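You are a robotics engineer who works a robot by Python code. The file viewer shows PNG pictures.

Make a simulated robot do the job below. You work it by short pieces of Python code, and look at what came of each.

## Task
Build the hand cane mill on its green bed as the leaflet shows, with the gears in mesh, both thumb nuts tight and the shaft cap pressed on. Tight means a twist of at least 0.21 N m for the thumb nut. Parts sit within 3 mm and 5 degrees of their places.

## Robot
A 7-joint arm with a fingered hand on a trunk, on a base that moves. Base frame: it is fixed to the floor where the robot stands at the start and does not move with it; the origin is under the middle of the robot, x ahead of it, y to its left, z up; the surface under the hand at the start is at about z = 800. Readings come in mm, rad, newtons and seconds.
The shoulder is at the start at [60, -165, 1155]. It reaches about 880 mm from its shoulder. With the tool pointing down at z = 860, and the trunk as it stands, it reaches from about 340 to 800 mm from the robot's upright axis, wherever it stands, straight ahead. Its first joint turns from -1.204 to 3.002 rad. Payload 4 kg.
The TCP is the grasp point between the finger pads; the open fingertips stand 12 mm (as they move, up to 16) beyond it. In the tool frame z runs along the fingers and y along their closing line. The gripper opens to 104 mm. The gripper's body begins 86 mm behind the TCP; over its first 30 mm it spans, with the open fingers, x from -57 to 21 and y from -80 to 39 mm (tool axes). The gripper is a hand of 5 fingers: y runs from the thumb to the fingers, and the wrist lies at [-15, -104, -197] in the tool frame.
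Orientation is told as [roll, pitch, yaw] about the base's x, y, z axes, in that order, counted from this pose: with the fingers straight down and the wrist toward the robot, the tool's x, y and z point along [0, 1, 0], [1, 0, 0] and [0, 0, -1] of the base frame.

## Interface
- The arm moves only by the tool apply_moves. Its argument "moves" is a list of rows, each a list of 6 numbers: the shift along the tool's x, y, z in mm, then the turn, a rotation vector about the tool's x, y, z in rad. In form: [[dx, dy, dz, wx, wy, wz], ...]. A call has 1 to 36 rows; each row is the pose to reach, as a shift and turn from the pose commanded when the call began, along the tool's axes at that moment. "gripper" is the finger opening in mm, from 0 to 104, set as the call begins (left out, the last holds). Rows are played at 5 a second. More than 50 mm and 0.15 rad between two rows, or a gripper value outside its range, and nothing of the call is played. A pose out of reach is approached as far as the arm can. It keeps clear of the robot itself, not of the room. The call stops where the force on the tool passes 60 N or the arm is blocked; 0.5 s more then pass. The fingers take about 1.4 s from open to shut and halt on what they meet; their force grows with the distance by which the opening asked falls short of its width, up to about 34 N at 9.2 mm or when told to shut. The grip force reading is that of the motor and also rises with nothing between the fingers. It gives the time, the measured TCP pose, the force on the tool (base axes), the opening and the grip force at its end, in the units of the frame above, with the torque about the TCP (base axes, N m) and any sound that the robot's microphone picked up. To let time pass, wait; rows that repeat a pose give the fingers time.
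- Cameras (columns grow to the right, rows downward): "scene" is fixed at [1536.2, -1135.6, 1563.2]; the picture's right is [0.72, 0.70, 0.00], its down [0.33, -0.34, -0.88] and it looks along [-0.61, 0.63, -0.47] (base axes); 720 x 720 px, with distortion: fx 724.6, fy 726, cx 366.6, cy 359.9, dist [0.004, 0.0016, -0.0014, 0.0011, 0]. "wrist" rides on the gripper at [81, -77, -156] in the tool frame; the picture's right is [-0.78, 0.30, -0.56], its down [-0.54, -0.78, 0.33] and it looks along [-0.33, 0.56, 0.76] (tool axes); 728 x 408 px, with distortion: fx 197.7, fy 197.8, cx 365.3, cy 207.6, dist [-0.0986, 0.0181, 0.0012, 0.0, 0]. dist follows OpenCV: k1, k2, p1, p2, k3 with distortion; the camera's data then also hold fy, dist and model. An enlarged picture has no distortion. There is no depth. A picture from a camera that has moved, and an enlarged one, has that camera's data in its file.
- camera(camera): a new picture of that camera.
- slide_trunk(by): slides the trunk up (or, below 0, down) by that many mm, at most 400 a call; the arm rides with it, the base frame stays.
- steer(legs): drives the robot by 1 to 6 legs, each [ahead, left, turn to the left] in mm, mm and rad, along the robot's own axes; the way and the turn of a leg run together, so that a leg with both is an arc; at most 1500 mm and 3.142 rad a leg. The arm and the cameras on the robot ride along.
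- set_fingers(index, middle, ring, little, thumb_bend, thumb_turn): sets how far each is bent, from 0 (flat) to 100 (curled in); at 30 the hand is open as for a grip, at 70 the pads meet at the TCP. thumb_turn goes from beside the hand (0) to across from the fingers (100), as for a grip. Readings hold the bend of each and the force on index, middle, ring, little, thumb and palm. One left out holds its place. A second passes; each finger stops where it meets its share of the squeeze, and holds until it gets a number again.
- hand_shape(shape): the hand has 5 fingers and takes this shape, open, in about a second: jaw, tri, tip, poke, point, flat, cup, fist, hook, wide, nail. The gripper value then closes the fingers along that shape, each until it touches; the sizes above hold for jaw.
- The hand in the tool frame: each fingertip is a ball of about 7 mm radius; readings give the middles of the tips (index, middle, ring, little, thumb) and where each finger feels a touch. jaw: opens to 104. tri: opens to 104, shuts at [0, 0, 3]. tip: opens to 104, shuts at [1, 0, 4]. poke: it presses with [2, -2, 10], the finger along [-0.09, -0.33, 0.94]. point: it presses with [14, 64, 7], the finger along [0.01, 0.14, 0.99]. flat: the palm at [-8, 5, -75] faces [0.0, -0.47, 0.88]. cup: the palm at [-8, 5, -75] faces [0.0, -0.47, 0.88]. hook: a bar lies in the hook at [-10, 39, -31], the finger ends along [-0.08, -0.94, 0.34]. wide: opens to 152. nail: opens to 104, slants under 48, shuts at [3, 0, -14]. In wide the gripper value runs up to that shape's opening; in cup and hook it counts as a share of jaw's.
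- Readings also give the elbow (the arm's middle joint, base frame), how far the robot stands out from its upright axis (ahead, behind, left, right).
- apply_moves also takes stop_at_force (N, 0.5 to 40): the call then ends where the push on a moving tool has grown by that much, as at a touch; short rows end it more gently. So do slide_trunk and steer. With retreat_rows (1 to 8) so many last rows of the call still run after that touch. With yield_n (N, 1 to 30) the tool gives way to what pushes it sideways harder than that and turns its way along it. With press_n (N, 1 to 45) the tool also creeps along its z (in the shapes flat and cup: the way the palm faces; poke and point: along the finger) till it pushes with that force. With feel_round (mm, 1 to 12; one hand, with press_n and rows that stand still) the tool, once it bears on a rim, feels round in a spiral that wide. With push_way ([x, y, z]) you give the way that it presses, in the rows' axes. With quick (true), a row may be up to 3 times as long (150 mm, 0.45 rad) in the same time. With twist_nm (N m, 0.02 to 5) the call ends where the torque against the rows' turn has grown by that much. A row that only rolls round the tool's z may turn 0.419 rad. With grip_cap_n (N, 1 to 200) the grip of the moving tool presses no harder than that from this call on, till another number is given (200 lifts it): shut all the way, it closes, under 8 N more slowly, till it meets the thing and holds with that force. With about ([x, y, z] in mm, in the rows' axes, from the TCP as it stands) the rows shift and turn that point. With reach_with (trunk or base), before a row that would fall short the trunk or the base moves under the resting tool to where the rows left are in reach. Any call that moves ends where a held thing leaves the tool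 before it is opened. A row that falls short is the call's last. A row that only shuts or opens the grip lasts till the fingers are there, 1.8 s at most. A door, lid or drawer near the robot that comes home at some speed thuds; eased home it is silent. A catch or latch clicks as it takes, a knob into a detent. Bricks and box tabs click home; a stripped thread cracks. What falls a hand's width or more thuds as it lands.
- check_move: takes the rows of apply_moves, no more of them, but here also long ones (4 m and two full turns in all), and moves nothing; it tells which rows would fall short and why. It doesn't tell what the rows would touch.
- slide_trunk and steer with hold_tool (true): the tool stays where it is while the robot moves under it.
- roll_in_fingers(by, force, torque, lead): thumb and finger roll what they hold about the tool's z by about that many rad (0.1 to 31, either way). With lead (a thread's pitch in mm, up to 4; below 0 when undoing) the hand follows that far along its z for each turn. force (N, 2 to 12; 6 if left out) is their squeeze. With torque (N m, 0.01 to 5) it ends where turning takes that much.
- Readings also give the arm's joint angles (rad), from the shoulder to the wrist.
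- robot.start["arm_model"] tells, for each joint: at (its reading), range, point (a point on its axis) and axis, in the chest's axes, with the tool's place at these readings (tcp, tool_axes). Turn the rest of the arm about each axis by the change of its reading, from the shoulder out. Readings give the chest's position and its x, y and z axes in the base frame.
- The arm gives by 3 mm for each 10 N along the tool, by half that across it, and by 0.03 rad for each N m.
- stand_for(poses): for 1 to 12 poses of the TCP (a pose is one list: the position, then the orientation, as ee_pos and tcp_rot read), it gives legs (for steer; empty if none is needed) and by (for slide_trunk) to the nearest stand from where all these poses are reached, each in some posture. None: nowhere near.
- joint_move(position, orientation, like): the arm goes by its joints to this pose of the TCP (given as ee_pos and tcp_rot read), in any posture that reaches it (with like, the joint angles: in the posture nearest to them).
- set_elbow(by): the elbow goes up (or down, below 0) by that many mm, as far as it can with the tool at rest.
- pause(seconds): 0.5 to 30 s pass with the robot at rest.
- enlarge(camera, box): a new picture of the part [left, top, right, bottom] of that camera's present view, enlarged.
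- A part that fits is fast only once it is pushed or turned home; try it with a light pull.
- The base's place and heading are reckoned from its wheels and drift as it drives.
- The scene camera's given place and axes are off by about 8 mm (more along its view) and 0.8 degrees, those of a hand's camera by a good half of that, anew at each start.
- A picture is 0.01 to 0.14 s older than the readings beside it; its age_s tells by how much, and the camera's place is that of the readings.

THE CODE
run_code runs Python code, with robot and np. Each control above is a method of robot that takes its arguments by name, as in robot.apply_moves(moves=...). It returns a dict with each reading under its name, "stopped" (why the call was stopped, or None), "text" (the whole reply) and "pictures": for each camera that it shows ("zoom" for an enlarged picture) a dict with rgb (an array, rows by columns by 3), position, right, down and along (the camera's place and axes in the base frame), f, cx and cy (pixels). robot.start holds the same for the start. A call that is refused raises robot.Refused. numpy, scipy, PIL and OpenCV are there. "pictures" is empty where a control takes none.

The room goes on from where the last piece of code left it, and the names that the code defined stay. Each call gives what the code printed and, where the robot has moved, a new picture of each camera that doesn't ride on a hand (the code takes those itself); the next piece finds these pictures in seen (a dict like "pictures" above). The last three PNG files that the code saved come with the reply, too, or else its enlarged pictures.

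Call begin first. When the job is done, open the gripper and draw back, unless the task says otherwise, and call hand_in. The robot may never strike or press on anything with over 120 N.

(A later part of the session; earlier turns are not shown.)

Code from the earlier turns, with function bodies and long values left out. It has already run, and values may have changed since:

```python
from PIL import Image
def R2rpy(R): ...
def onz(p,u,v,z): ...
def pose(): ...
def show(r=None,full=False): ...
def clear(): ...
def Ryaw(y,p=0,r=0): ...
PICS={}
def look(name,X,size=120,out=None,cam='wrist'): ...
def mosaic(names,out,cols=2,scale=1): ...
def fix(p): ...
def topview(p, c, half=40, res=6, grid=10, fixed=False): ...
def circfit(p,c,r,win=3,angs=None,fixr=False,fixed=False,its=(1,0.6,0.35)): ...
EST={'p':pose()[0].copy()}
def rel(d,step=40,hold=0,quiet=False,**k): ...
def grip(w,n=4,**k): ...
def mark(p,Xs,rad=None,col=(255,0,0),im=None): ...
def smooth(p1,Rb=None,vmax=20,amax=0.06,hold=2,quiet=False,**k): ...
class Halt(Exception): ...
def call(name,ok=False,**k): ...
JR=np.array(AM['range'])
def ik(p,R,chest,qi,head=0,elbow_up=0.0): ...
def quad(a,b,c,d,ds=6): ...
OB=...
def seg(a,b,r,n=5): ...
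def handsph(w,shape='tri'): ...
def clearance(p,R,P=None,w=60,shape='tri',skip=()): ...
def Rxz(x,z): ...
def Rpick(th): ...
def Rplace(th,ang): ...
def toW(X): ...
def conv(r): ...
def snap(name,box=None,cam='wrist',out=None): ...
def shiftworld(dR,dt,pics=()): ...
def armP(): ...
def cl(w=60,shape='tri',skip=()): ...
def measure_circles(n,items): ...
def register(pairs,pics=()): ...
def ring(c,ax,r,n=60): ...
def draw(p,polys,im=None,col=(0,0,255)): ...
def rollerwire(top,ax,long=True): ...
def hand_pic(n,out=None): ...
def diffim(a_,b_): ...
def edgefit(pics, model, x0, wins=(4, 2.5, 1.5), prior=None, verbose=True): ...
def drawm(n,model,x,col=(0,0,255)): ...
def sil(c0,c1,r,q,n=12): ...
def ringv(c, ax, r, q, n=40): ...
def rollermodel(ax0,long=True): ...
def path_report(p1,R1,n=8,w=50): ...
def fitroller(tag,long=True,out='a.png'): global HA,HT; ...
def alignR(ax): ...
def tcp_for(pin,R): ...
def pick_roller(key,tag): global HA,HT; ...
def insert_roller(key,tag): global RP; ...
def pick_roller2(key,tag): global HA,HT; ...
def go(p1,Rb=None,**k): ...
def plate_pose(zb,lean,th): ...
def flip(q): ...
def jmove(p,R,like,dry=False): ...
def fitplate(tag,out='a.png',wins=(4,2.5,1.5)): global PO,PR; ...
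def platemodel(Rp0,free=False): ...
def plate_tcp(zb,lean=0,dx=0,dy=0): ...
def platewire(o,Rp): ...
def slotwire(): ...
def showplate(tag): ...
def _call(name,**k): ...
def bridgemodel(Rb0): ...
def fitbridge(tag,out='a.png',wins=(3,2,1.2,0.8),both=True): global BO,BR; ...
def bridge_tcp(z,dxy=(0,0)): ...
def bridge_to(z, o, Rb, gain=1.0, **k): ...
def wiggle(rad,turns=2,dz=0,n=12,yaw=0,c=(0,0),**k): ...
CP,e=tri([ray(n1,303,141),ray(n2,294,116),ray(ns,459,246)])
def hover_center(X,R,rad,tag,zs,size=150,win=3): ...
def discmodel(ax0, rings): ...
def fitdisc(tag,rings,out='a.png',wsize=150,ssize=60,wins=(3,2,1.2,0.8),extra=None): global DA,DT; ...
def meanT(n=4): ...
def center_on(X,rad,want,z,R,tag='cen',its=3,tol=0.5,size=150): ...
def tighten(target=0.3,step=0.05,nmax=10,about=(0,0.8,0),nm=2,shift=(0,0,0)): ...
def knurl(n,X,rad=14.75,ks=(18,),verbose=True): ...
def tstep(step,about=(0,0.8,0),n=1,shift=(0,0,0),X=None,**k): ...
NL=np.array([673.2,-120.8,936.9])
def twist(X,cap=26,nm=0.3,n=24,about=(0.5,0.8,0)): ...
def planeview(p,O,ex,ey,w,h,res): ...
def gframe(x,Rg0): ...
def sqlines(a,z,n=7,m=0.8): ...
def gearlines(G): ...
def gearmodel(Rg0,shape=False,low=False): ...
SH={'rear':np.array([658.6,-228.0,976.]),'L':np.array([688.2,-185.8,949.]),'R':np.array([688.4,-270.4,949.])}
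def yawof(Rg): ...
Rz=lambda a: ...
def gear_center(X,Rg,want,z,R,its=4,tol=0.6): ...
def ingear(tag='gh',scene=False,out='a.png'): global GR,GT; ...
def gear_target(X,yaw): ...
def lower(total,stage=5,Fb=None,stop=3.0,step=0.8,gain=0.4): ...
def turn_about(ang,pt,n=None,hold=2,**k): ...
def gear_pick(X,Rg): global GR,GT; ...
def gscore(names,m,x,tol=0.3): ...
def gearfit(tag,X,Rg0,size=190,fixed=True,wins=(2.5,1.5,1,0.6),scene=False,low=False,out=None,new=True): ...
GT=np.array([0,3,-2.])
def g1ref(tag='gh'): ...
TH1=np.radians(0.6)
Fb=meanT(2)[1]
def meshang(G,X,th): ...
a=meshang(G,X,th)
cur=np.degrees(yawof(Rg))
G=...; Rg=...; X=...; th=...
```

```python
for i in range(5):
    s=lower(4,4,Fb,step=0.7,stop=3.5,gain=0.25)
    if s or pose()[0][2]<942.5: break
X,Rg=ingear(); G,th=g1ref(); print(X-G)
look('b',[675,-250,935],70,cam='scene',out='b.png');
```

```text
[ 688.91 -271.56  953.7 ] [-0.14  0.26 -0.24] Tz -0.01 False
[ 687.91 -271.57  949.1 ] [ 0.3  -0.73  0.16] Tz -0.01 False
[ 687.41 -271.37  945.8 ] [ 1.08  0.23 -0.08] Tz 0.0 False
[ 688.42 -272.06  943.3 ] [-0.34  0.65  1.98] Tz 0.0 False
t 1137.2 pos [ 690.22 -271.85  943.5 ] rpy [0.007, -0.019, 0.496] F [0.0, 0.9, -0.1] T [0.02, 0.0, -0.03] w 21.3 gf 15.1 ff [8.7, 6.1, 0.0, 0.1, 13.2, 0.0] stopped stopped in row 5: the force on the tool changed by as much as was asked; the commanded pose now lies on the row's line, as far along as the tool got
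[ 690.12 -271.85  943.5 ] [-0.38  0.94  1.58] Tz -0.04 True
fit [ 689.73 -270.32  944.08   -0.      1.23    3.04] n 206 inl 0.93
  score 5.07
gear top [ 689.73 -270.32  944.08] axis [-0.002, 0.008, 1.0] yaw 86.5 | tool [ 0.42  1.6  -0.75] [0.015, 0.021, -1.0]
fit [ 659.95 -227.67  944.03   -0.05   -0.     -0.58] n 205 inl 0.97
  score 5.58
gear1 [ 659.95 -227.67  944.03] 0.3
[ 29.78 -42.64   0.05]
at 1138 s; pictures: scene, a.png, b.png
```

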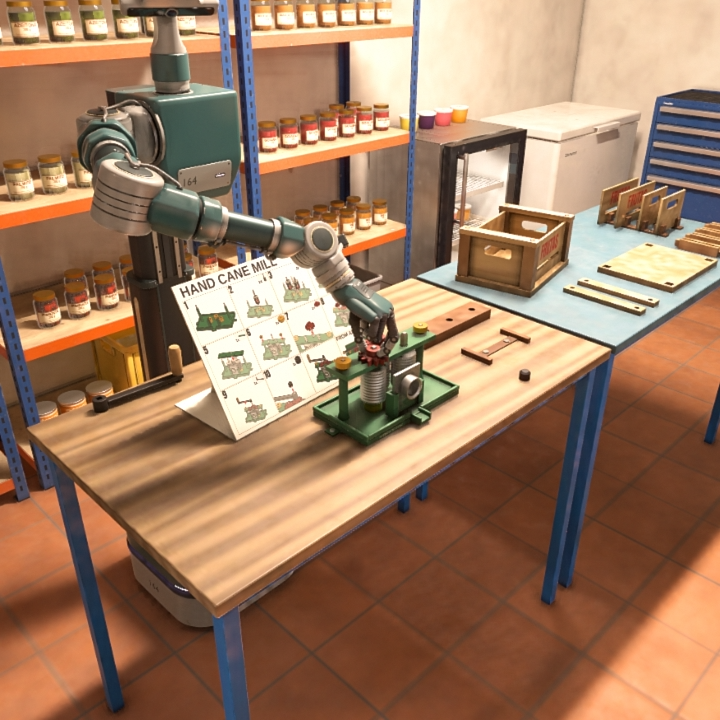

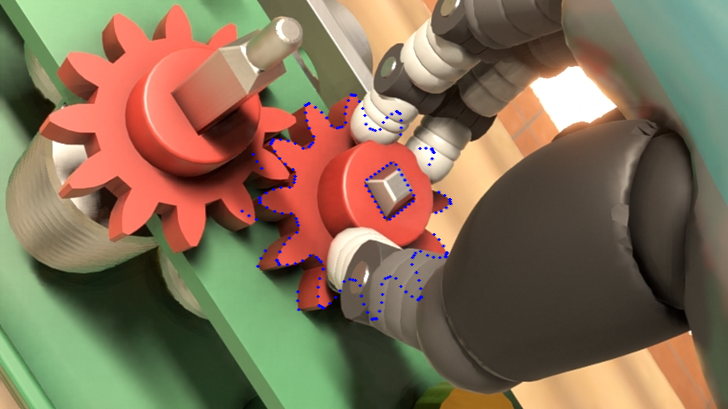

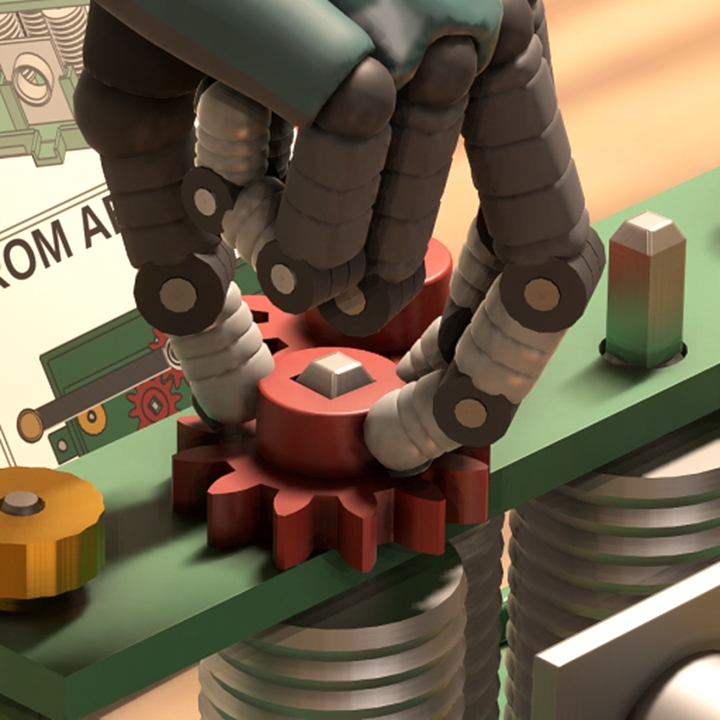

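```python
grip(42,5,grip_cap_n=200); EST['p']=pose()[0].copy()
r=rel([0,0,75],step=6,stop_at_force=3); assert not r['stopped']
smooth([720,-290,1040],Ryaw(0.1),vmax=15,quiet=True)
G2,Rg2=gearfit('g2',[689,-270.6,944],Rz(np.radians(-4)),size=160,out='a.png'); G1,th=g1ref('g2'); print(G2,np.degrees(yawof(Rg2)), 'mesh err',(meshang(G1,G2,th)-np.degrees(yawof(Rg2))+15)%30-15)
GC=np.array([407,-17,825.])
res=[]
for bx in (-250,-180,-110):
  for by in (100,200,280):
    for cz in (1150,1250):
      for yw in (-0.4,0,0.4):
        q,e,PP=ik(GC,Ryaw(yw),(bx,by,cz),[1.4,0.6,-1.85,1.6,-2.2,0.9,-1.6],0.018)
        c=clearance(GC,Ryaw(yw),PP,44,'tri',skip=('table','rack'))
        mg=np.min(np.minimum(q-JR[:,0],JR[:,1]-q))
        res.append((bx,by,cz,yw,round(e,1),round(mg,2),q.round(2).tolist(),PP[3].round().tolist(),c.get('leaf')))
for r_ in sorted(res,key=lambda r:-(r[8][0] if r[8] else 0)-60*min(r[5],0.6)+r[4]*10)[:14]: print(r_)
```

```text
t 1140.3 pos [ 689.61 -270.75  942.6 ] rpy [0.008, -0.019, 0.496] F [-0.1, -1.3, -0.1] T [-0.01, 0.01, -0.04] w 42.4 gf 0.1 ff [0.1, 0.1, 0.1, 0.1, 0.1, 0.0] stopped None
  tips [[9.2, 27.9, 3.9], [-8.8, 27.8, 3.5], [-24.5, -6.7, -55.5], [-37.2, -8.8, -61.7], [0.0, -29.1, 3.8]]
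t 1143.8 pos [ 689.32 -271.86 1017.3 ] rpy [0.008, -0.019, 0.496] F [0.9, 0.3, 0.0] T [-0.01, 0.0, 0.0] w 42.4 gf 0.1 ff [0.0, 0.0, 0.1, 0.1, 0.0, 0.1] stopped None
fit [ 689.41 -270.85  945.03   -0.01    0.03    1.57] n 226 inl 1.0
  score 6.0
fit [ 659.79 -228.39  944.87    0.01    0.02   -0.67] n 223 inl 0.97
  score 5.87
gear1 [ 659.79 -228.39  944.87] 0.2
[ 689.41 -270.85  945.03] -3.1003245121385548 mesh err -2.3260505845876054
(-250, 200, 1150, -0.4, np.float64(0.0), np.float64(0.6), [1.53, 0.77, -1.9, 1.49, -2.26, 1.03, -1.68], [72.0, -179.0, 1134.0], (63, 'hand'))
(-250, 280, 1150, -0.4, np.float64(0.0), np.float64(0.65), [1.53, 0.9, -1.9, 1.44, -2.21, 0.92, -1.84], [41.0, -132.0, 1135.0], (63, 'hand'))
(-250, 100, 1150, -0.4, np.float64(0.0), np.float64(0.59), [1.52, 0.56, -1.89, 1.47, -2.27, 1.16, -1.54], [111.0, -221.0, 1131.0], (63, 'hand'))
(-250, 280, 1250, -0.4, np.float64(0.0), np.float64(0.53), [1.35, 0.79, -1.95, 1.27, -2.34, 0.75, -1.72], [58.0, -108.0, 1190.0], (63, 'hand'))
(-180, 280, 1150, -0.4, np.float64(0.0), np.float64(0.52), [1.53, 1.07, -1.9, 1.74, -2.34, 1.01, -1.72], [64.0, -168.0, 1137.0], (63, 'hand'))
(-180, 100, 1150, -0.4, np.float64(0.0), np.float64(0.5), [1.52, 0.67, -1.9, 1.77, -2.36, 1.28, -1.39], [160.0, -254.0, 1132.0], (63, 'hand'))
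(-180, 200, 1150, -0.4, np.float64(0.0), np.float64(0.49), [1.53, 0.91, -1.91, 1.79, -2.37, 1.14, -1.55], [107.0, -216.0, 1135.0], (63, 'hand'))
(-250, 200, 1250, -0.4, np.float64(0.0), np.float64(0.47), [1.35, 0.67, -1.94, 1.32, -2.39, 0.89, -1.58], [83.0, -155.0, 1184.0], (63, 'hand'))
(-250, 100, 1150, 0, np.float64(0.0), np.float64(0.65), [1.54, 0.65, -1.91, 1.5, -2.22, 0.87, -1.93], [95.0, -248.0, 1135.0], (55, 'hand'))
(-250, 200, 1150, 0, np.float64(0.0), np.float64(0.64), [1.54, 0.84, -1.92, 1.48, -2.13, 0.75, -2.15], [54.0, -199.0, 1138.0], (55, 'hand'))
(-180, 280, 1150, 0, np.float64(0.0), np.float64(0.63), [1.55, 1.14, -1.94, 1.7, -2.17, 0.71, -2.23], [44.0, -180.0, 1141.0], (55, 'hand'))
(-250, 100, 1250, -0.4, np.float64(0.0), np.float64(0.46), [1.35, 0.48, -1.93, 1.3, -2.4, 1.02, -1.46], [113.0, -197.0, 1175.0], (63, 'hand'))
(-250, 280, 1150, 0, np.float64(0.0), np.float64(0.59), [1.52, 0.96, -1.89, 1.4, -1.98, 0.67, -2.41], [24.0, -146.0, 1134.0], (55, 'hand'))
(-180, 200, 1150, 0, np.float64(0.0), np.float64(0.57), [1.55, 1.0, -1.94, 1.78, -2.3, 0.83, -1.98], [84.0, -235.0, 1140.0], (55, 'hand'))
at 1147 s; pictures: scene, a.png
```

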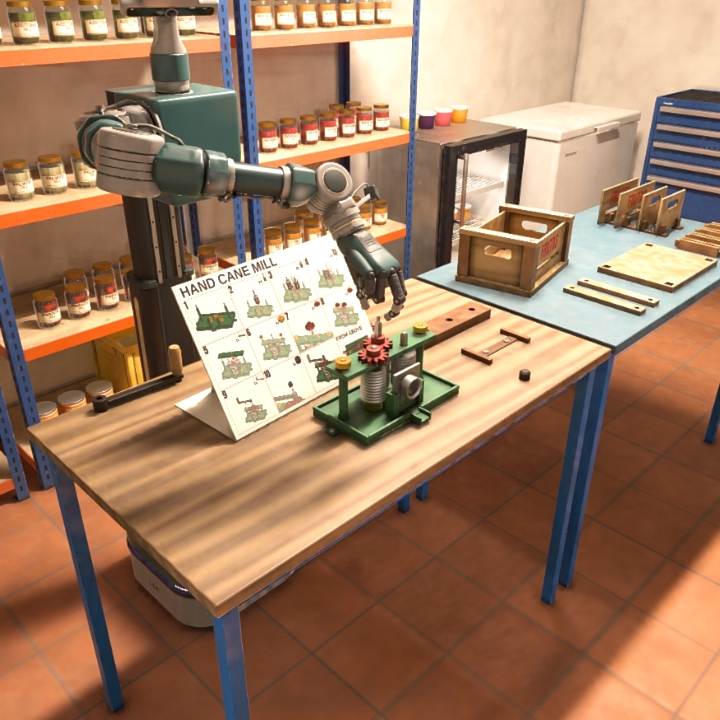

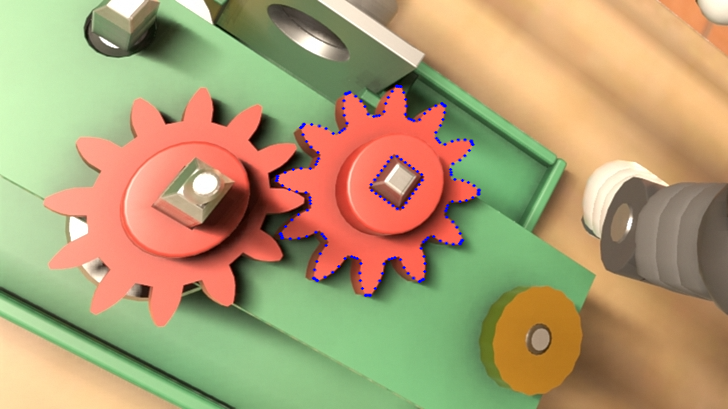

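```python
go([720,-290,1075],Ryaw(-0.1),step=15,quiet=True)
r=call('steer',legs=[[3,200,0],[-280,270,0]]); show(); print(r['robot x, y, heading'], r['chest position'])
EST['p']=pose()[0].copy()
p=snap('w2'); im=mark(p,[NL],14.75); im=mark(p,[GC],14,im=im); im=mark(p,[CP],12,im=im); Image.fromarray(im).save('a.png')
```

```text
t 1152.0 pos [ 438.3   166.55 1076.3 ] rpy [-0.002, -0.007, -0.114] F [-0.5, 0.5, 0.8] T [-0.01, 0.0, 0.0] w 42.4 gf 0.1 ff [0.1, 0.1, 0.1, 0.1, 0.0, 0.1] stopped None
[-183.3, 152.5, 0.007] [-176.9891673356206, 145.5858384443401, 1273.6999999999998]
at 1152 s; pictures: scene, a.png
```

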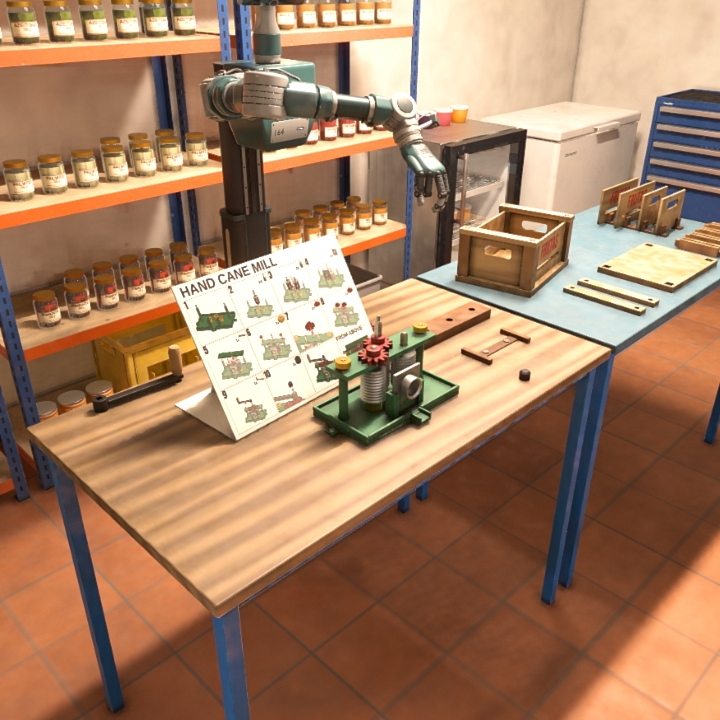

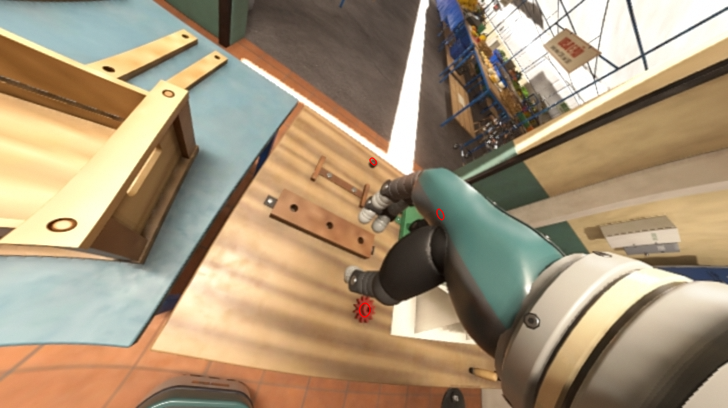

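```python
call('slide_trunk',by=-70); EST['p']=pose()[0].copy()
Rc=Ryaw(-0.3)
smooth([410,40,950],Rc,vmax=18); print(cl(44,'tri'))
p=look('gc0',GC-[0,0,10],140); p2=snap('w3')
im=draw(p2,[np.array([[559,-103,802],[404,-106,1060],[394,-110,802],[559,-103,802.]])])
mosaic([topview(p,GC,40,5,10),im],'a.png')
```

```text
t 1156.4 pos [410.55  40.09 948.4 ] rpy [0.002, -0.003, -0.296] F [0.3, -1.0, 1.6] T [0.0, 0.0, -0.02] w 42.4 gf 0.0 ff [0.0, 0.0, 0.0, 0.1, 0.0, 0.1] stopped None
  err 1.69 0.0054 fore 196 elbow [158.0, -213.0, 1226.0] q [1.686, 0.688, -1.89, 1.843, -2.229, 1.288, -1.506] chest 1204.0999999999997
{'leaf': (83, 'hand'), 'rack': (134, 'hand'), 'table': (134, 'hand')}
at 1156 s; pictures: scene, a.png
```

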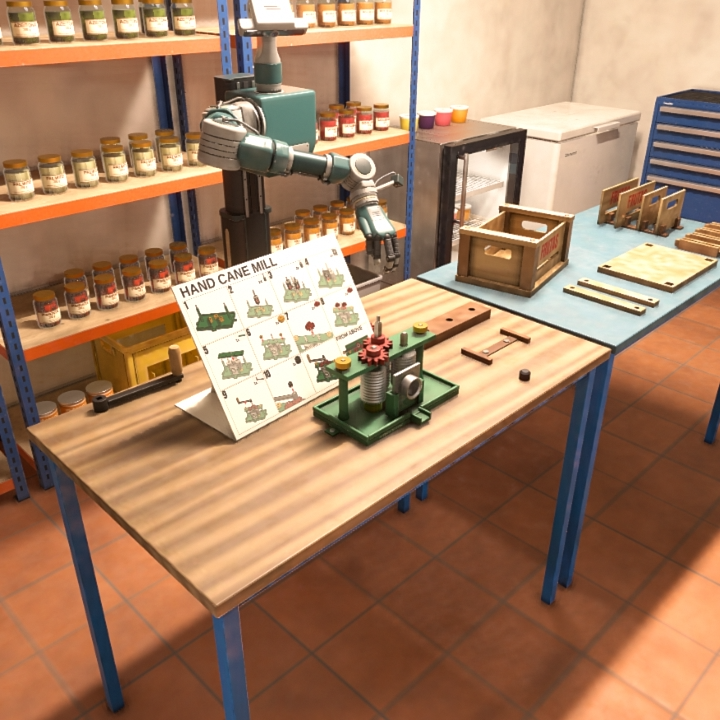

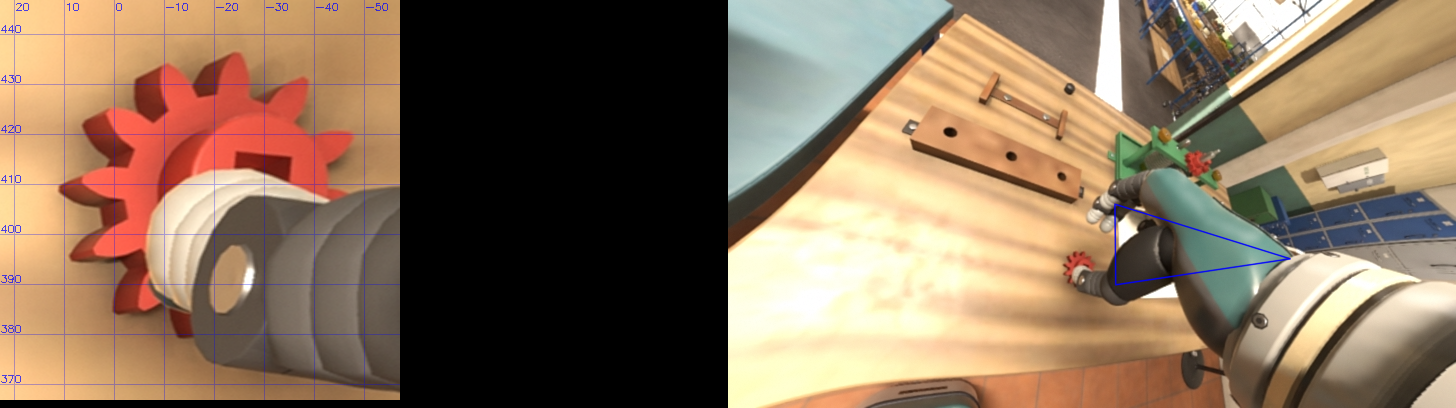

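```python
smooth([400,-10,960],Ryaw(0.15),vmax=15); print(cl(44,'tri'))
p=snap('w4'); p1=look('cp',CP,60); p2=look('gc0',[410,-29,815],130); p3=look('lf',[430,-110,850],330)
E=[np.array([[559,-103,802],[404,-106,1060]]),np.array([[394,-110,802],[559,-103,802.]])]
mosaic([draw(p,E),mark(p1,[CP],7.55),topview(p2,[410,-29,825],40,5,10),draw(p3,E)],'a.png')
L=OB['leaf']; print(L.min(0),L.max(0),len(L))
```

```text
t 1159.5 pos [399.15 -10.48 960.3 ] rpy [0.004, 0.006, 0.148] F [-0.1, 0.0, -0.5] T [-0.03, 0.0, 0.04] w 42.4 gf 0.0 ff [0.0, 0.1, 0.0, 0.1, 0.1, 0.0] stopped None
  err 1.02 0.0075 fore 157 elbow [97.0, -276.0, 1232.0] q [1.731, 0.941, -1.911, 1.892, -2.105, 0.939, -2.103] chest 1203.9999999999998
{'leaf': (40, 'hand'), 'table': (146, 'hand'), 'rack': (151, 'hand')}
[ 404.12 -522.95  802.  ] [ 581.51 -103.22 1059.57] 3692
at 1160 s; pictures: scene, a.png
```

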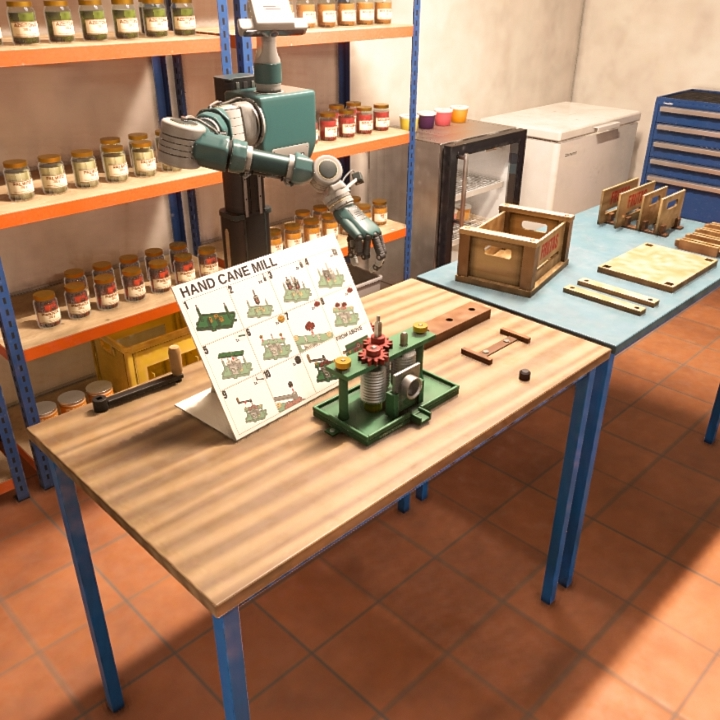

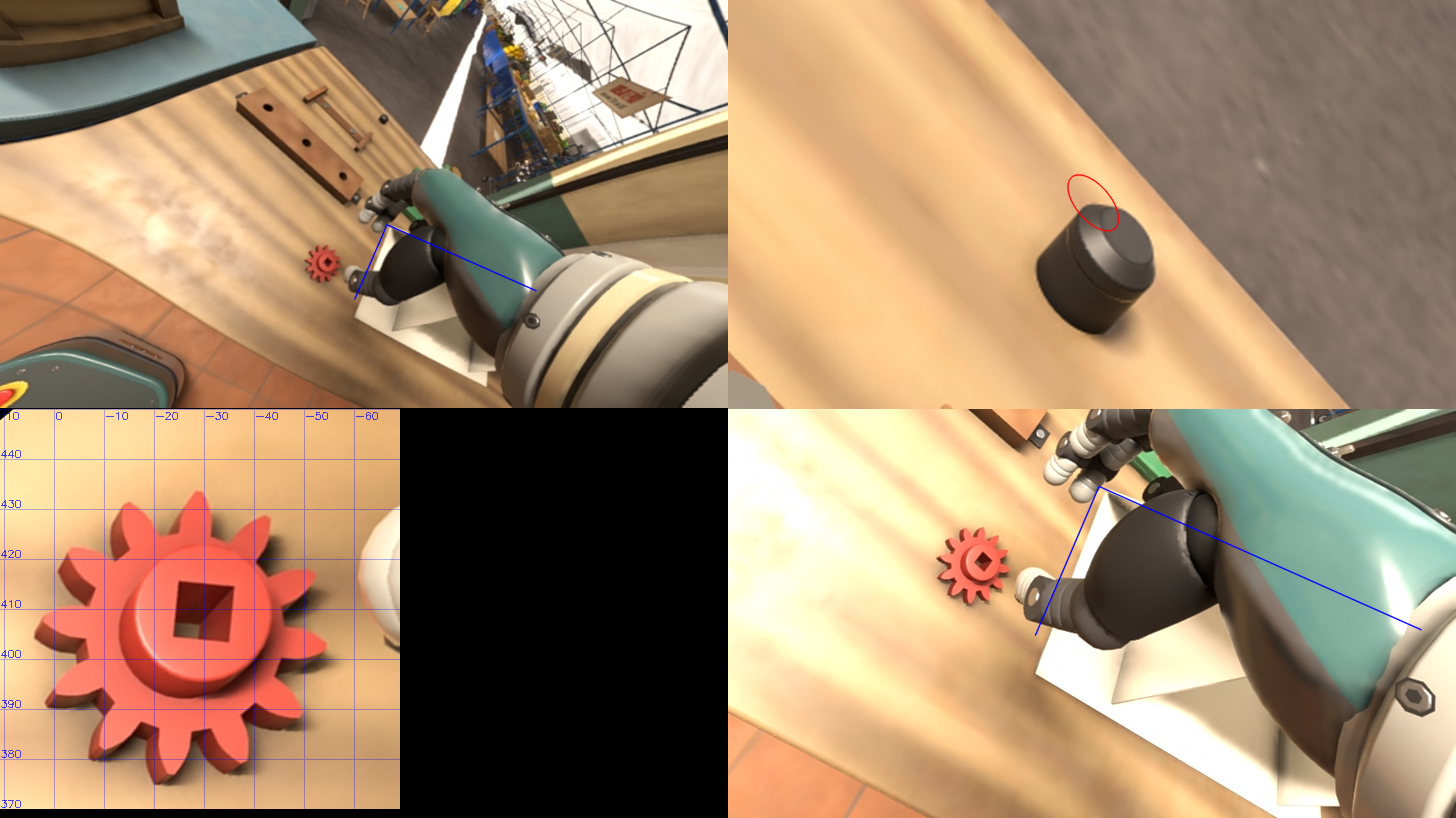

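```python
p1=PICS['cp']; c0=onz(fix(p1),1127-728,235,820.7); c,r_,q=circfit(p1,c0,7.55,1.5); print(c,r_,q,c-CP)
lc=onz(fix(PICS['lf']),1109-728,492-409,803); print(lc)
shiftworld(np.eye(3),np.array([2.5,12.0,0]),['gc0','cp','lf'])
X,Rg=gearfit('gc0',[412,-18,825],Rz(np.radians(-5)),new=False,out='a.png'); print(X,np.degrees(yawof(Rg)))
GC=X.copy(); RgC=Rg
for yw in (-0.5,-0.3,-0.1): print(yw,[clearance(np.r_[GC[:2],z],Ryaw(yw),None,44,'tri',skip=('table',))['leaf'] for z in (950,900,860,825)])
```

```text
[820.02  47.63 820.7 ] 7.639437789955684 0.8166666666666667 [  1.57 -10.76  -0.01]
[ 561.79 -117.26  803.  ]
fit [411.94 -17.78 824.99  -0.     0.05  -1.19] n 223 inl 1.0
  score 6.0
[411.94 -17.78 824.99] -5.683869697471761
-0.5 [(25, 'hand'), (35, 'hand'), (48, 'hand'), (62, 'hand')]
-0.3 [(26, 'hand'), (31, 'hand'), (43, 'hand'), (57, 'hand')]
-0.1 [(29, 'hand'), (31, 'hand'), (40, 'hand'), (52, 'hand')]
at 1160 s; pictures: a.png
```

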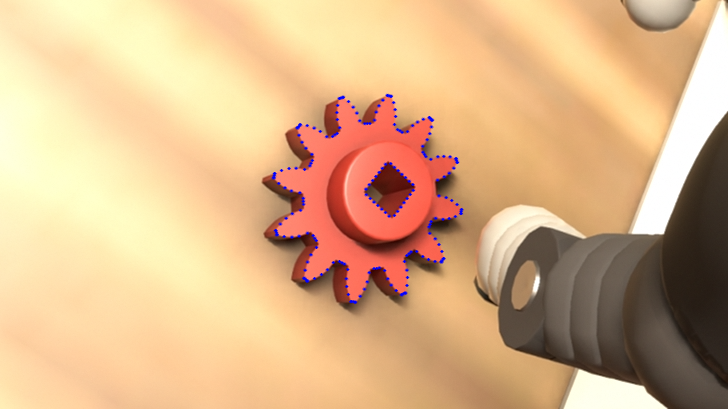

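```python
shiftworld(np.eye(3),np.array([-4.5,0,0]),['gc0','cp','lf']); GC=GC+[-4.5,0,0]
Rc=Ryaw(0.03)
r=go([GC[0]-5,5,880],Rc,step=10,stop_at_force=3); print(cl(44,'tri')); assert not r['stopped']
r=go([GC[0],GC[1],855],Rc,step=6,stop_at_force=3); print(cl(44,'tri')); assert not r['stopped']
X,Rg=gear_center(GC,RgC,(0,0.8),836,Rc,its=2)
X,Rg=gear_center(X,Rg,(0,0.8),X[2]+1.5,Rc,its=3); print(clear(),cl(44,'tri'))
```

```text
t 1163.3 pos [403.13   5.35 878.9 ] rpy [-0.001, -0.004, 0.027] F [0.5, 1.3, 0.2] T [0.0, -0.01, -0.02] w 42.4 gf 0.0 ff [0.0, 0.0, 0.0, 0.1, 0.0, 0.0] stopped None
  err 1.35 0.0051 fore 142 elbow [117.0, -251.0, 1196.0] q [1.571, 0.86, -1.953, 1.824, -2.353, 0.92, -1.831] chest 1202.1999999999998
{'leaf': (59, 'hand'), 'table': (65, 'hand'), 'rack': (92, 'hand')}
t 1165.3 pos [407.57 -18.22 854.5 ] rpy [-0.001, -0.004, 0.027] F [-0.6, -0.3, 0.2] T [0.03, 0.02, 0.02] w 42.4 gf 0.0 ff [0.0, 0.1, 0.1, 0.1, 0.0, 0.0] stopped None
  err 0.68 0.0051 fore 123 elbow [108.0, -254.0, 1183.0] q [1.525, 0.887, -1.967, 1.772, -2.384, 0.845, -1.854] chest 1202.1999999999998
{'table': (40, 'hand'), 'leaf': (43, 'hand'), 'rack': (75, 'hand')}
fit [407.83 -17.01 826.17   0.01   0.03   0.11] n 209 inl 0.96
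  score 5.77
[407.83 -17.01 826.17] -5.6 tool [ 1.53  0.74 29.53] d [ -0.1    1.53 -18.5 ]
fit [408.86 -16.1  824.69  -0.01   0.04  -0.12] n 204 inl 0.98
  score 5.68
[408.86 -16.1  824.69] -5.7 tool [ 0.02  1.2  11.81] d [ 0.4   0.04 -0.3 ]
fit [408.86 -16.11 824.69  -0.01   0.03  -0.04] n 208 inl 0.95
  score 5.72
[408.86 -16.11 824.69] -5.7 tool [ 0.01  1.2  11.82] d [  0.4    0.03 -10.11]
fit [408.6  -17.18 824.61   0.03   0.03   0.16] n 201 inl 0.97
  score 5.6
[408.6  -17.18 824.61] -5.6 tool [-0.33  1.33  1.18] d [ 0.54 -0.31  0.09]
fit [408.59 -17.2  824.63   0.01  -0.     0.  ] n 203 inl 0.97
  score 5.71
[408.59 -17.2  824.63] -5.6 tool [-0.11  0.95  1.58] d [ 0.16 -0.11 -0.31]
{'elbow': [114.0, -249.0, 1170.0], 'wrist': [305.0, -34.0, 1024.0], 'fore': 127, 'upper': 317, 'q': [1.466, 0.859, -1.969, 1.726, -2.433, 0.813, -1.826], 'chestz': np.float64(1202.1999999999998)} {'table': (12, 'hand'), 'leaf': (53, 'hand'), 'rack': (62, 'hand')}
at 1170 s; pictures: scene, a.png
```

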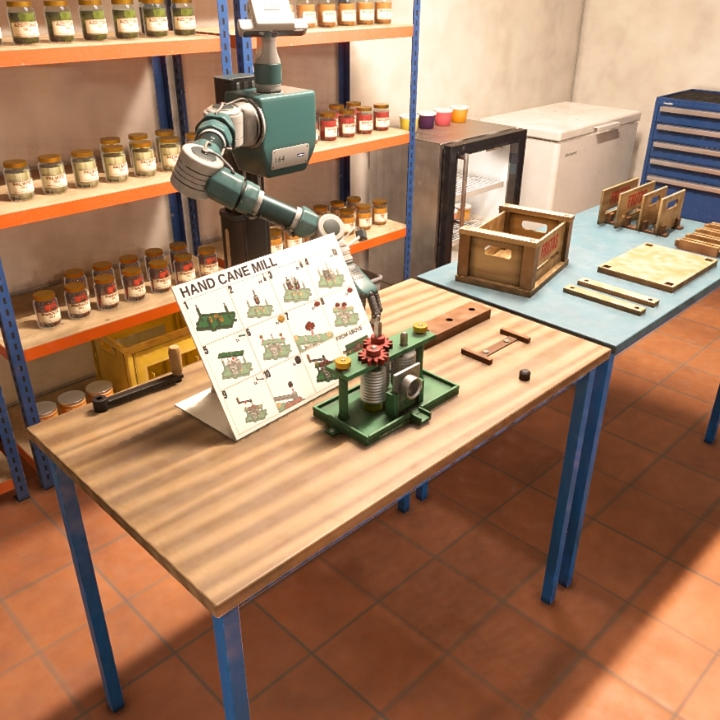

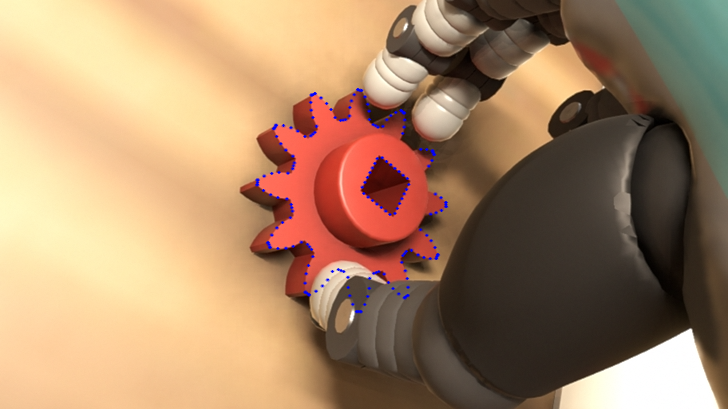

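```python
X,Rg=gear_pick(X,Rg)
```

```text
t 1170.6 pos [408.36 -15.92 826.5 ] rpy [0.0, 0.003, 0.031] F [0.1, -0.3, 1.2] T [0.01, 0.01, 0.02] w 35.0 gf 0.1 ff [0.0, 0.0, 0.0, 0.1, 0.0, 0.1] stopped None
  tips [[8.2, 25.4, 5.2], [-8.8, 25.3, 4.1], [-25.2, -7.0, -55.1], [-35.6, -7.1, -60.5], [-0.4, -26.3, 2.9]]
fit [408.61 -17.21 824.6   -0.01   0.01  -0.02] n 200 inl 0.96
  score 5.59
[-0.13  0.98  1.56] [0.0, 0.0, 0.0, 0.1, 0.0, 0.1]
fit [408.59 -16.97 824.59   0.01   0.02  -0.03] n 193 inl 0.96
  score 5.39
[-0.3   0.76 -0.71] [0.0, 0.0, 0.1, 0.0, 0.1, 0.1]
fit [408.41 -17.31 824.52   0.01   0.01  -0.33] n 193 inl 0.95
  score 5.41
[ 0.95  0.51 -2.03] [0.2, 0.0, 0.0, 0.1, 0.0, 0.0]
t 1175.7 pos [407.96 -17.42 822.5 ] rpy [0.0, 0.005, 0.029] F [-1.4, -0.5, 1.4] T [0.02, 0.02, 0.02] w 18.7 gf 13.3 ff [6.2, 7.5, 0.0, 0.0, 13.6, 0.1] stopped None
  tips [[9.1, 16.0, 3.8], [-8.8, 14.9, 3.7], [-25.1, -6.2, -65.0], [-36.6, -5.2, -69.8], [-0.6, -19.5, 2.4]]
[[6.5, 11.5, 3.7], [-5.5, 12.4, 3.7], None, None, [0.0, -14.4, 3.2]]
fit [407.46 -17.38 824.55  -0.02  -0.02   1.87] n 187 inl 0.9
  score 4.89
[ 0.79 -0.19 -1.56]
t 1177.7 pos [407.56 -17.42 848.2 ] rpy [0.0, 0.003, 0.029] F [0.0, -0.6, -3.0] T [0.01, 0.01, 0.01] w 18.5 gf 15.3 ff [7.9, 7.4, 0.0, 0.0, 13.9, 0.0] stopped None
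(array([ 0.  , -0.01,  0.02]), array([-0.21,  0.36, -1.82]))
fit [407.54 -16.5  849.51   1.47   1.27  -0.16] n 198 inl 0.93
  score 5.0
gear top [407.54 -16.5  849.51] axis [0.011, -0.016, 1.0] yaw -4.7 | tool [ 0.59  0.45 -1.24] [-0.018, 0.007, -1.0]
[[8.2, 16.0, 3.9], [-10.0, 14.6, 4.2], [-24.7, -4.7, -64.2], [-36.9, -6.4, -69.1], [-0.6, -19.5, 2.4]] [8.0, 7.5, 0.1, 0.0, 13.8, 0.1]
at 1179 s; pictures: scene, a.png
```

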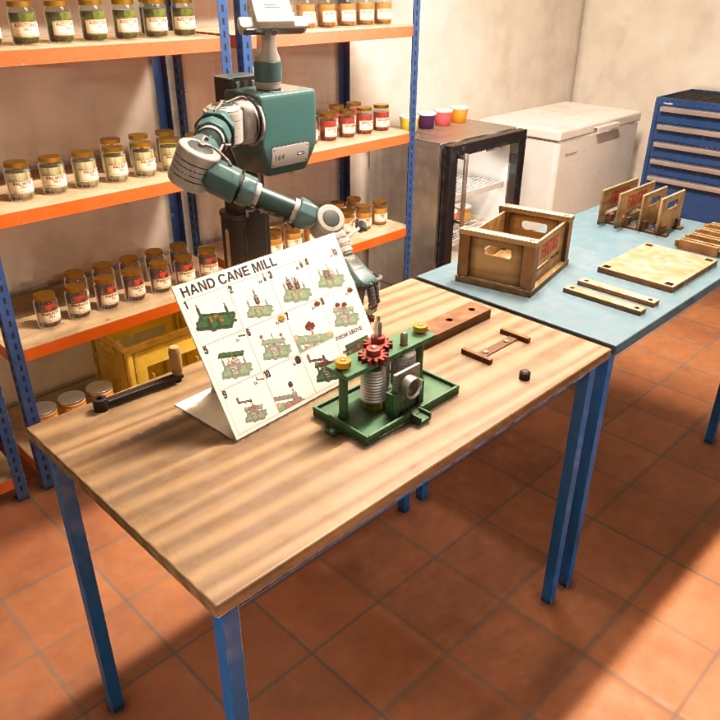

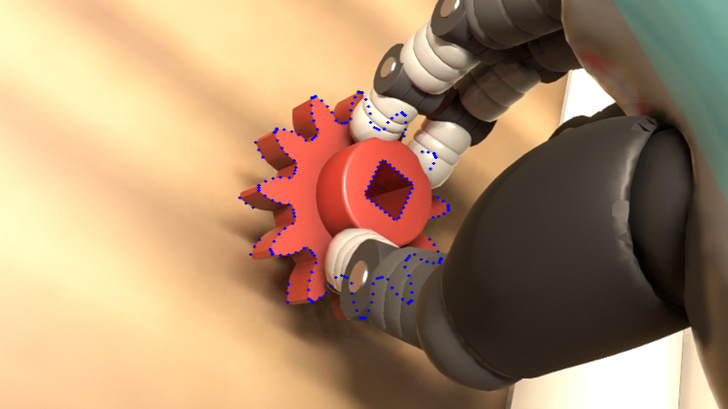

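```python
smooth([410,50,885],Rc,vmax=12,quiet=True)
smooth([425,110,960],Ryaw(0.1),vmax=12,quiet=True); print(cl(30,'tri'))
r=call('slide_trunk',by=75,stop_at_force=10); show(); EST['p']=pose()[0].copy(); print(clear())
X,Rg=ingear()
r=call('steer',legs=[[285,-255,0]],stop_at_force=10); show(); print(r['robot x, y, heading'], r['chest position']); EST['p']=pose()[0].copy()
X,Rg=ingear(); p=snap('w5'); Image.fromarray(mark(p,[NL],14.75,im=mark(p,[[659.3,-228.4,944]],13.7))).save('b.png')
```

```text
{'rack': (139, 'hand'), 'table': (145, 'hand'), 'leaf': (161, 'hand')}
t 1189.7 pos [ 425.3   110.99 1033.6 ] rpy [0.003, -0.001, 0.102] F [-0.5, -0.4, -1.3] T [0.02, -0.02, 0.01] w 18.7 gf 15.5 ff [9.2, 9.5, 0.0, 0.0, 14.7, 0.0] stopped None
{'elbow': [166.0, -186.0, 1308.0], 'wrist': [323.0, 85.0, 1230.0], 'fore': 257, 'upper': 347, 'q': [1.696, 0.623, -1.868, 1.758, -2.147, 1.054, -1.876], 'chestz': np.float64(1277.2999999999997)}
fit [ 425.31  111.55 1035.58    0.79    0.05    3.42] n 202 inl 0.94
  score 5.05
gear top [ 425.31  111.55 1035.58] axis [0.008, -0.028, 1.0] yaw 1.4 | tool [ 0.94  0.51 -1.13] [-0.026, 0.007, -1.0]
t 1197.6 pos [ 707.02 -143.04 1034.5 ] rpy [0.002, -0.002, 0.096] F [0.6, -0.6, -2.0] T [-0.02, 0.02, -0.03] w 18.5 gf 15.2 ff [8.5, 7.3, 0.1, 0.1, 15.1, 0.0] stopped None
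[92.2, -97.8, -0.004] [103.70766584922684, -92.63316664371958, 1276.5999999999997]
fit [ 706.57 -142.3  1036.47   -0.83    1.99   -1.58] n 194 inl 0.93
  score 4.84
gear top [ 706.57 -142.3  1036.47] axis [0.027, -0.019, 0.999] yaw 0.2 | tool [ 1.24  1.02 -1.28] [-0.019, 0.027, -0.999]
at 1198 s; pictures: scene, a.png, b.png
```

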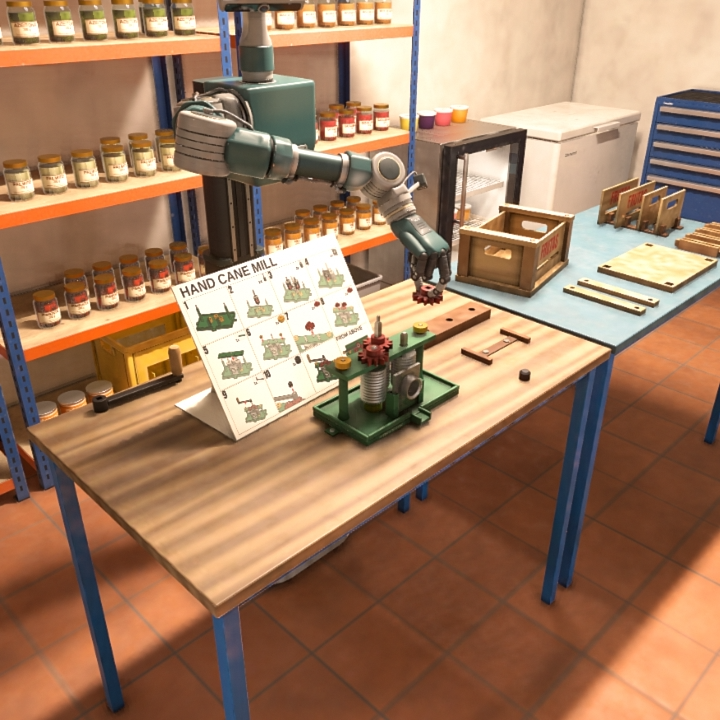

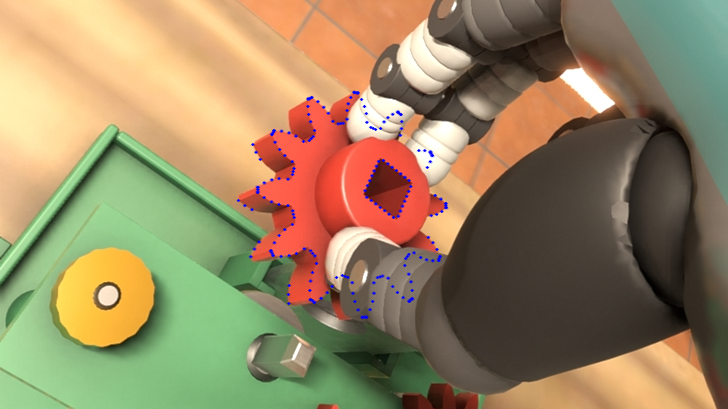

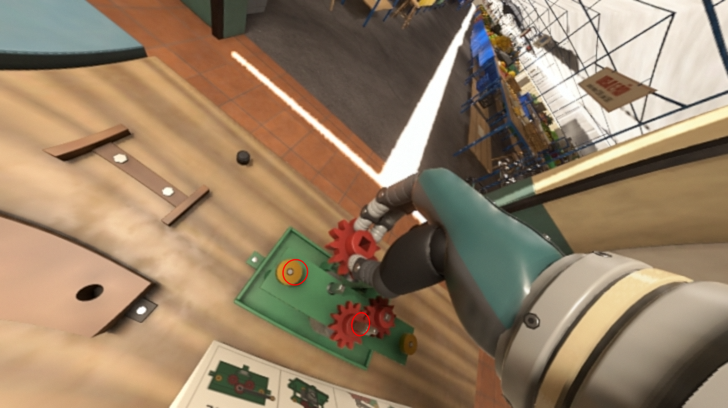

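```python
G1REF=np.array([659.3,-228.3,944.]); G2REF=np.array([689.0,-270.8,944.]); NR=np.array([674.6,-335.8,937.0])
def rereg(guess=(0,0),use=('NL','G1','G2','NR'),apply=True):
    pairs=[]; ims=[]; g=np.r_[guess,0]; pics=[]
    for k in use:
        ref={'NL':NL,'NR':NR,'G1':G1REF,'G2':G2REF}[k]
        if k[0]=='N':
            p=look('rr'+k,ref+g,80); c,r_,q=circfit(p,ref+g,14.75,5,its=(1,1,0.6,0.35,0.25)); print(k,c-ref,round(r_,2),round(q,2)); ok=q>0.7 and abs(r_-14.75)<0.5
            ims.append(mark(p,[c],14.75))
        else:
            c,Rg_=gearfit('rr'+k,ref+g,Rz(TH1 if k=='G1' else np.radians(-3)),size=120); m=gearmodel(Rg_); s=gscore(['rr'+k],m,np.r_[c,0,0,0]); ok=s>4
            q=fix(PICS['rr'+k]); c=c+(q['position']-c)*(ref[2]-c[2])/(q['position'][2]-c[2])
            print(k,c-ref,round(np.degrees(yawof(Rg_)),1),round(s,2)); ims.append(drawm('rr'+k,m,np.r_[c,0,0,0]))
        pics.append('rr'+k)
        if ok: pairs.append((c,ref)); g=np.r_[(c-ref)[:2],0]
    mosaic(ims,'a.png')
    if apply and len(pairs)>=2: register(pairs,pics)
rereg((-1,3.5))
```

```text
NL [-3.44  5.05  0.  ] 14.8 1.0
fit [ 654.01 -223.51  944.59   -0.03    0.02   -1.41] n 198 inl 0.98
  score 5.51
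G1 [-5.21  4.41  0.  ] -0.2 5.51
fit [ 683.48 -266.87  944.03   -0.09    0.06   -0.94] n 208 inl 0.95
  score 5.78
G2 [-5.51  3.9   0.  ] -3.5 5.78
NR [-5.6   3.87  0.  ] 14.81 0.9
reg theta 0.0106 shift at centre [ 4.94 -4.31] rms 0.38919861444594167
at 1198 s; pictures: a.png
```

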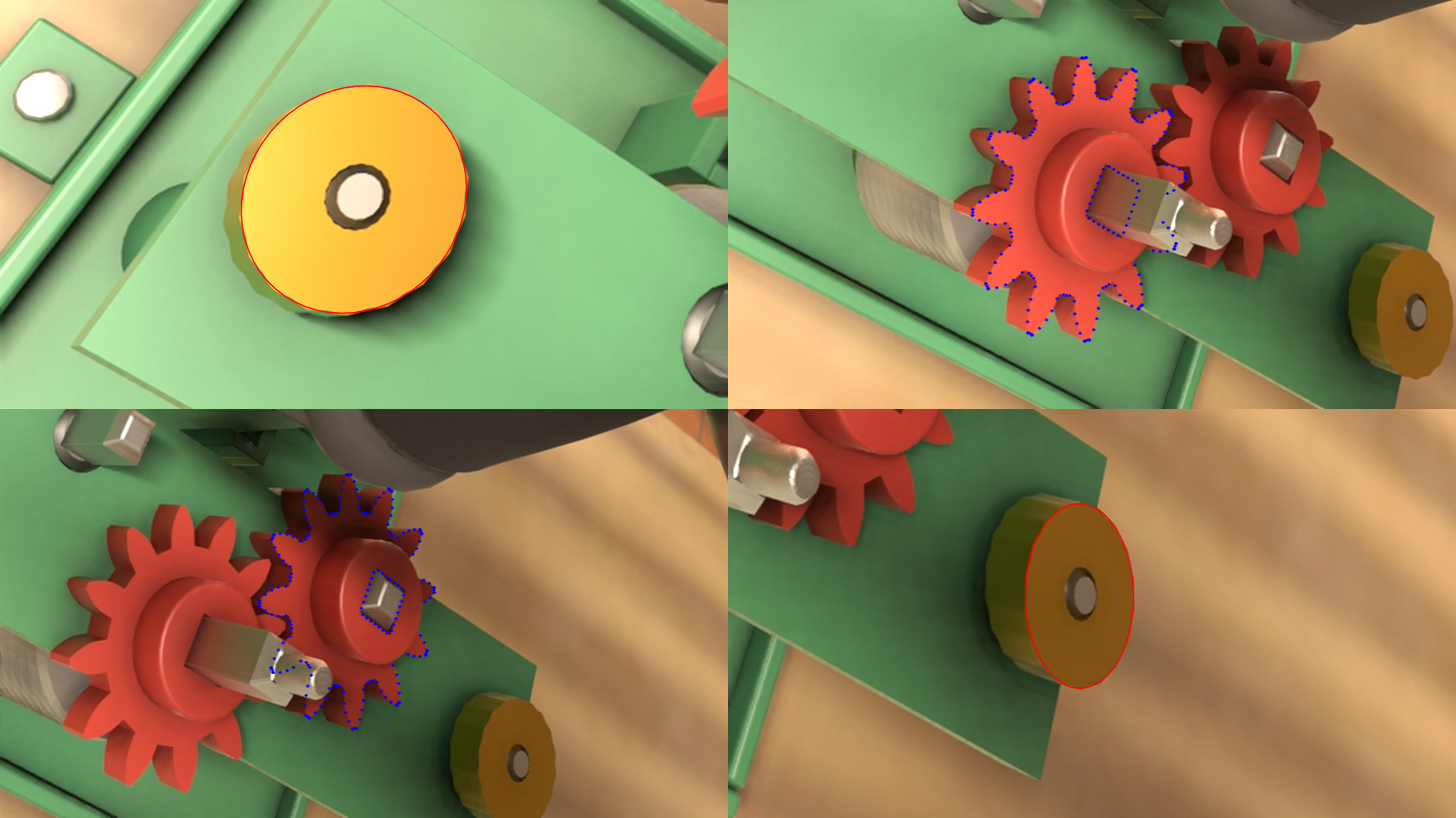

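```python
p=look('shL',SH['L']-[0,0,10],50); tv=topview(p,SH['L']-[0,0,4.5],12,16,2)
pT,RT=gear_target([688.4,-185.9,990],np.radians(4)); print(pT,R2rpy(RT))
print(clearance(pT-[0,0,46],RT,None,40,'tri',skip=('L','bridge')))
smooth(pT+[5,5,20],RT,vmax=10,quiet=True)
go(pT,RT,step=5,stop_at_force=3)
X,Rg=ingear()
look('b',[680,-200,960],90,cam='scene'); mosaic([tv,draw(PICS['b'],[np.array([SH['L']+[0,0,-28],SH['L']+[0,0,45]])])],'b.png')
```

```text
[ 687.63 -187.3   988.72] [-0.02 -0.03  0.16]
{'rear': (14, 'hand'), 'R': (33, 'hand'), 'plate': (34, 'hand')}
t 1201.3 pos [ 686.83 -186.15  988.1 ] rpy [-0.019, -0.027, 0.161] F [-0.3, 0.1, -2.1] T [0.02, -0.03, 0.02] w 18.8 gf 15.2 ff [9.9, 7.8, 0.0, 0.0, 15.3, 0.0] stopped None
  err 1.53 0.0009 fore 194 elbow [429.0, -478.0, 1283.0] q [1.621, 0.752, -1.92, 1.862, -2.316, 0.974, -1.864] chest 1276.9999999999995
fit [ 686.33 -185.92  989.53    0.44   -0.81    0.53] n 195 inl 0.94
  score 4.89
gear top [ 686.33 -185.92  989.53] axis [-0.008, -0.005, 1.0] yaw 4.3 | tool [ 0.72  0.52 -1.46] [-0.023, 0.018, -1.0]
at 1201 s; pictures: scene, a.png, b.png
```

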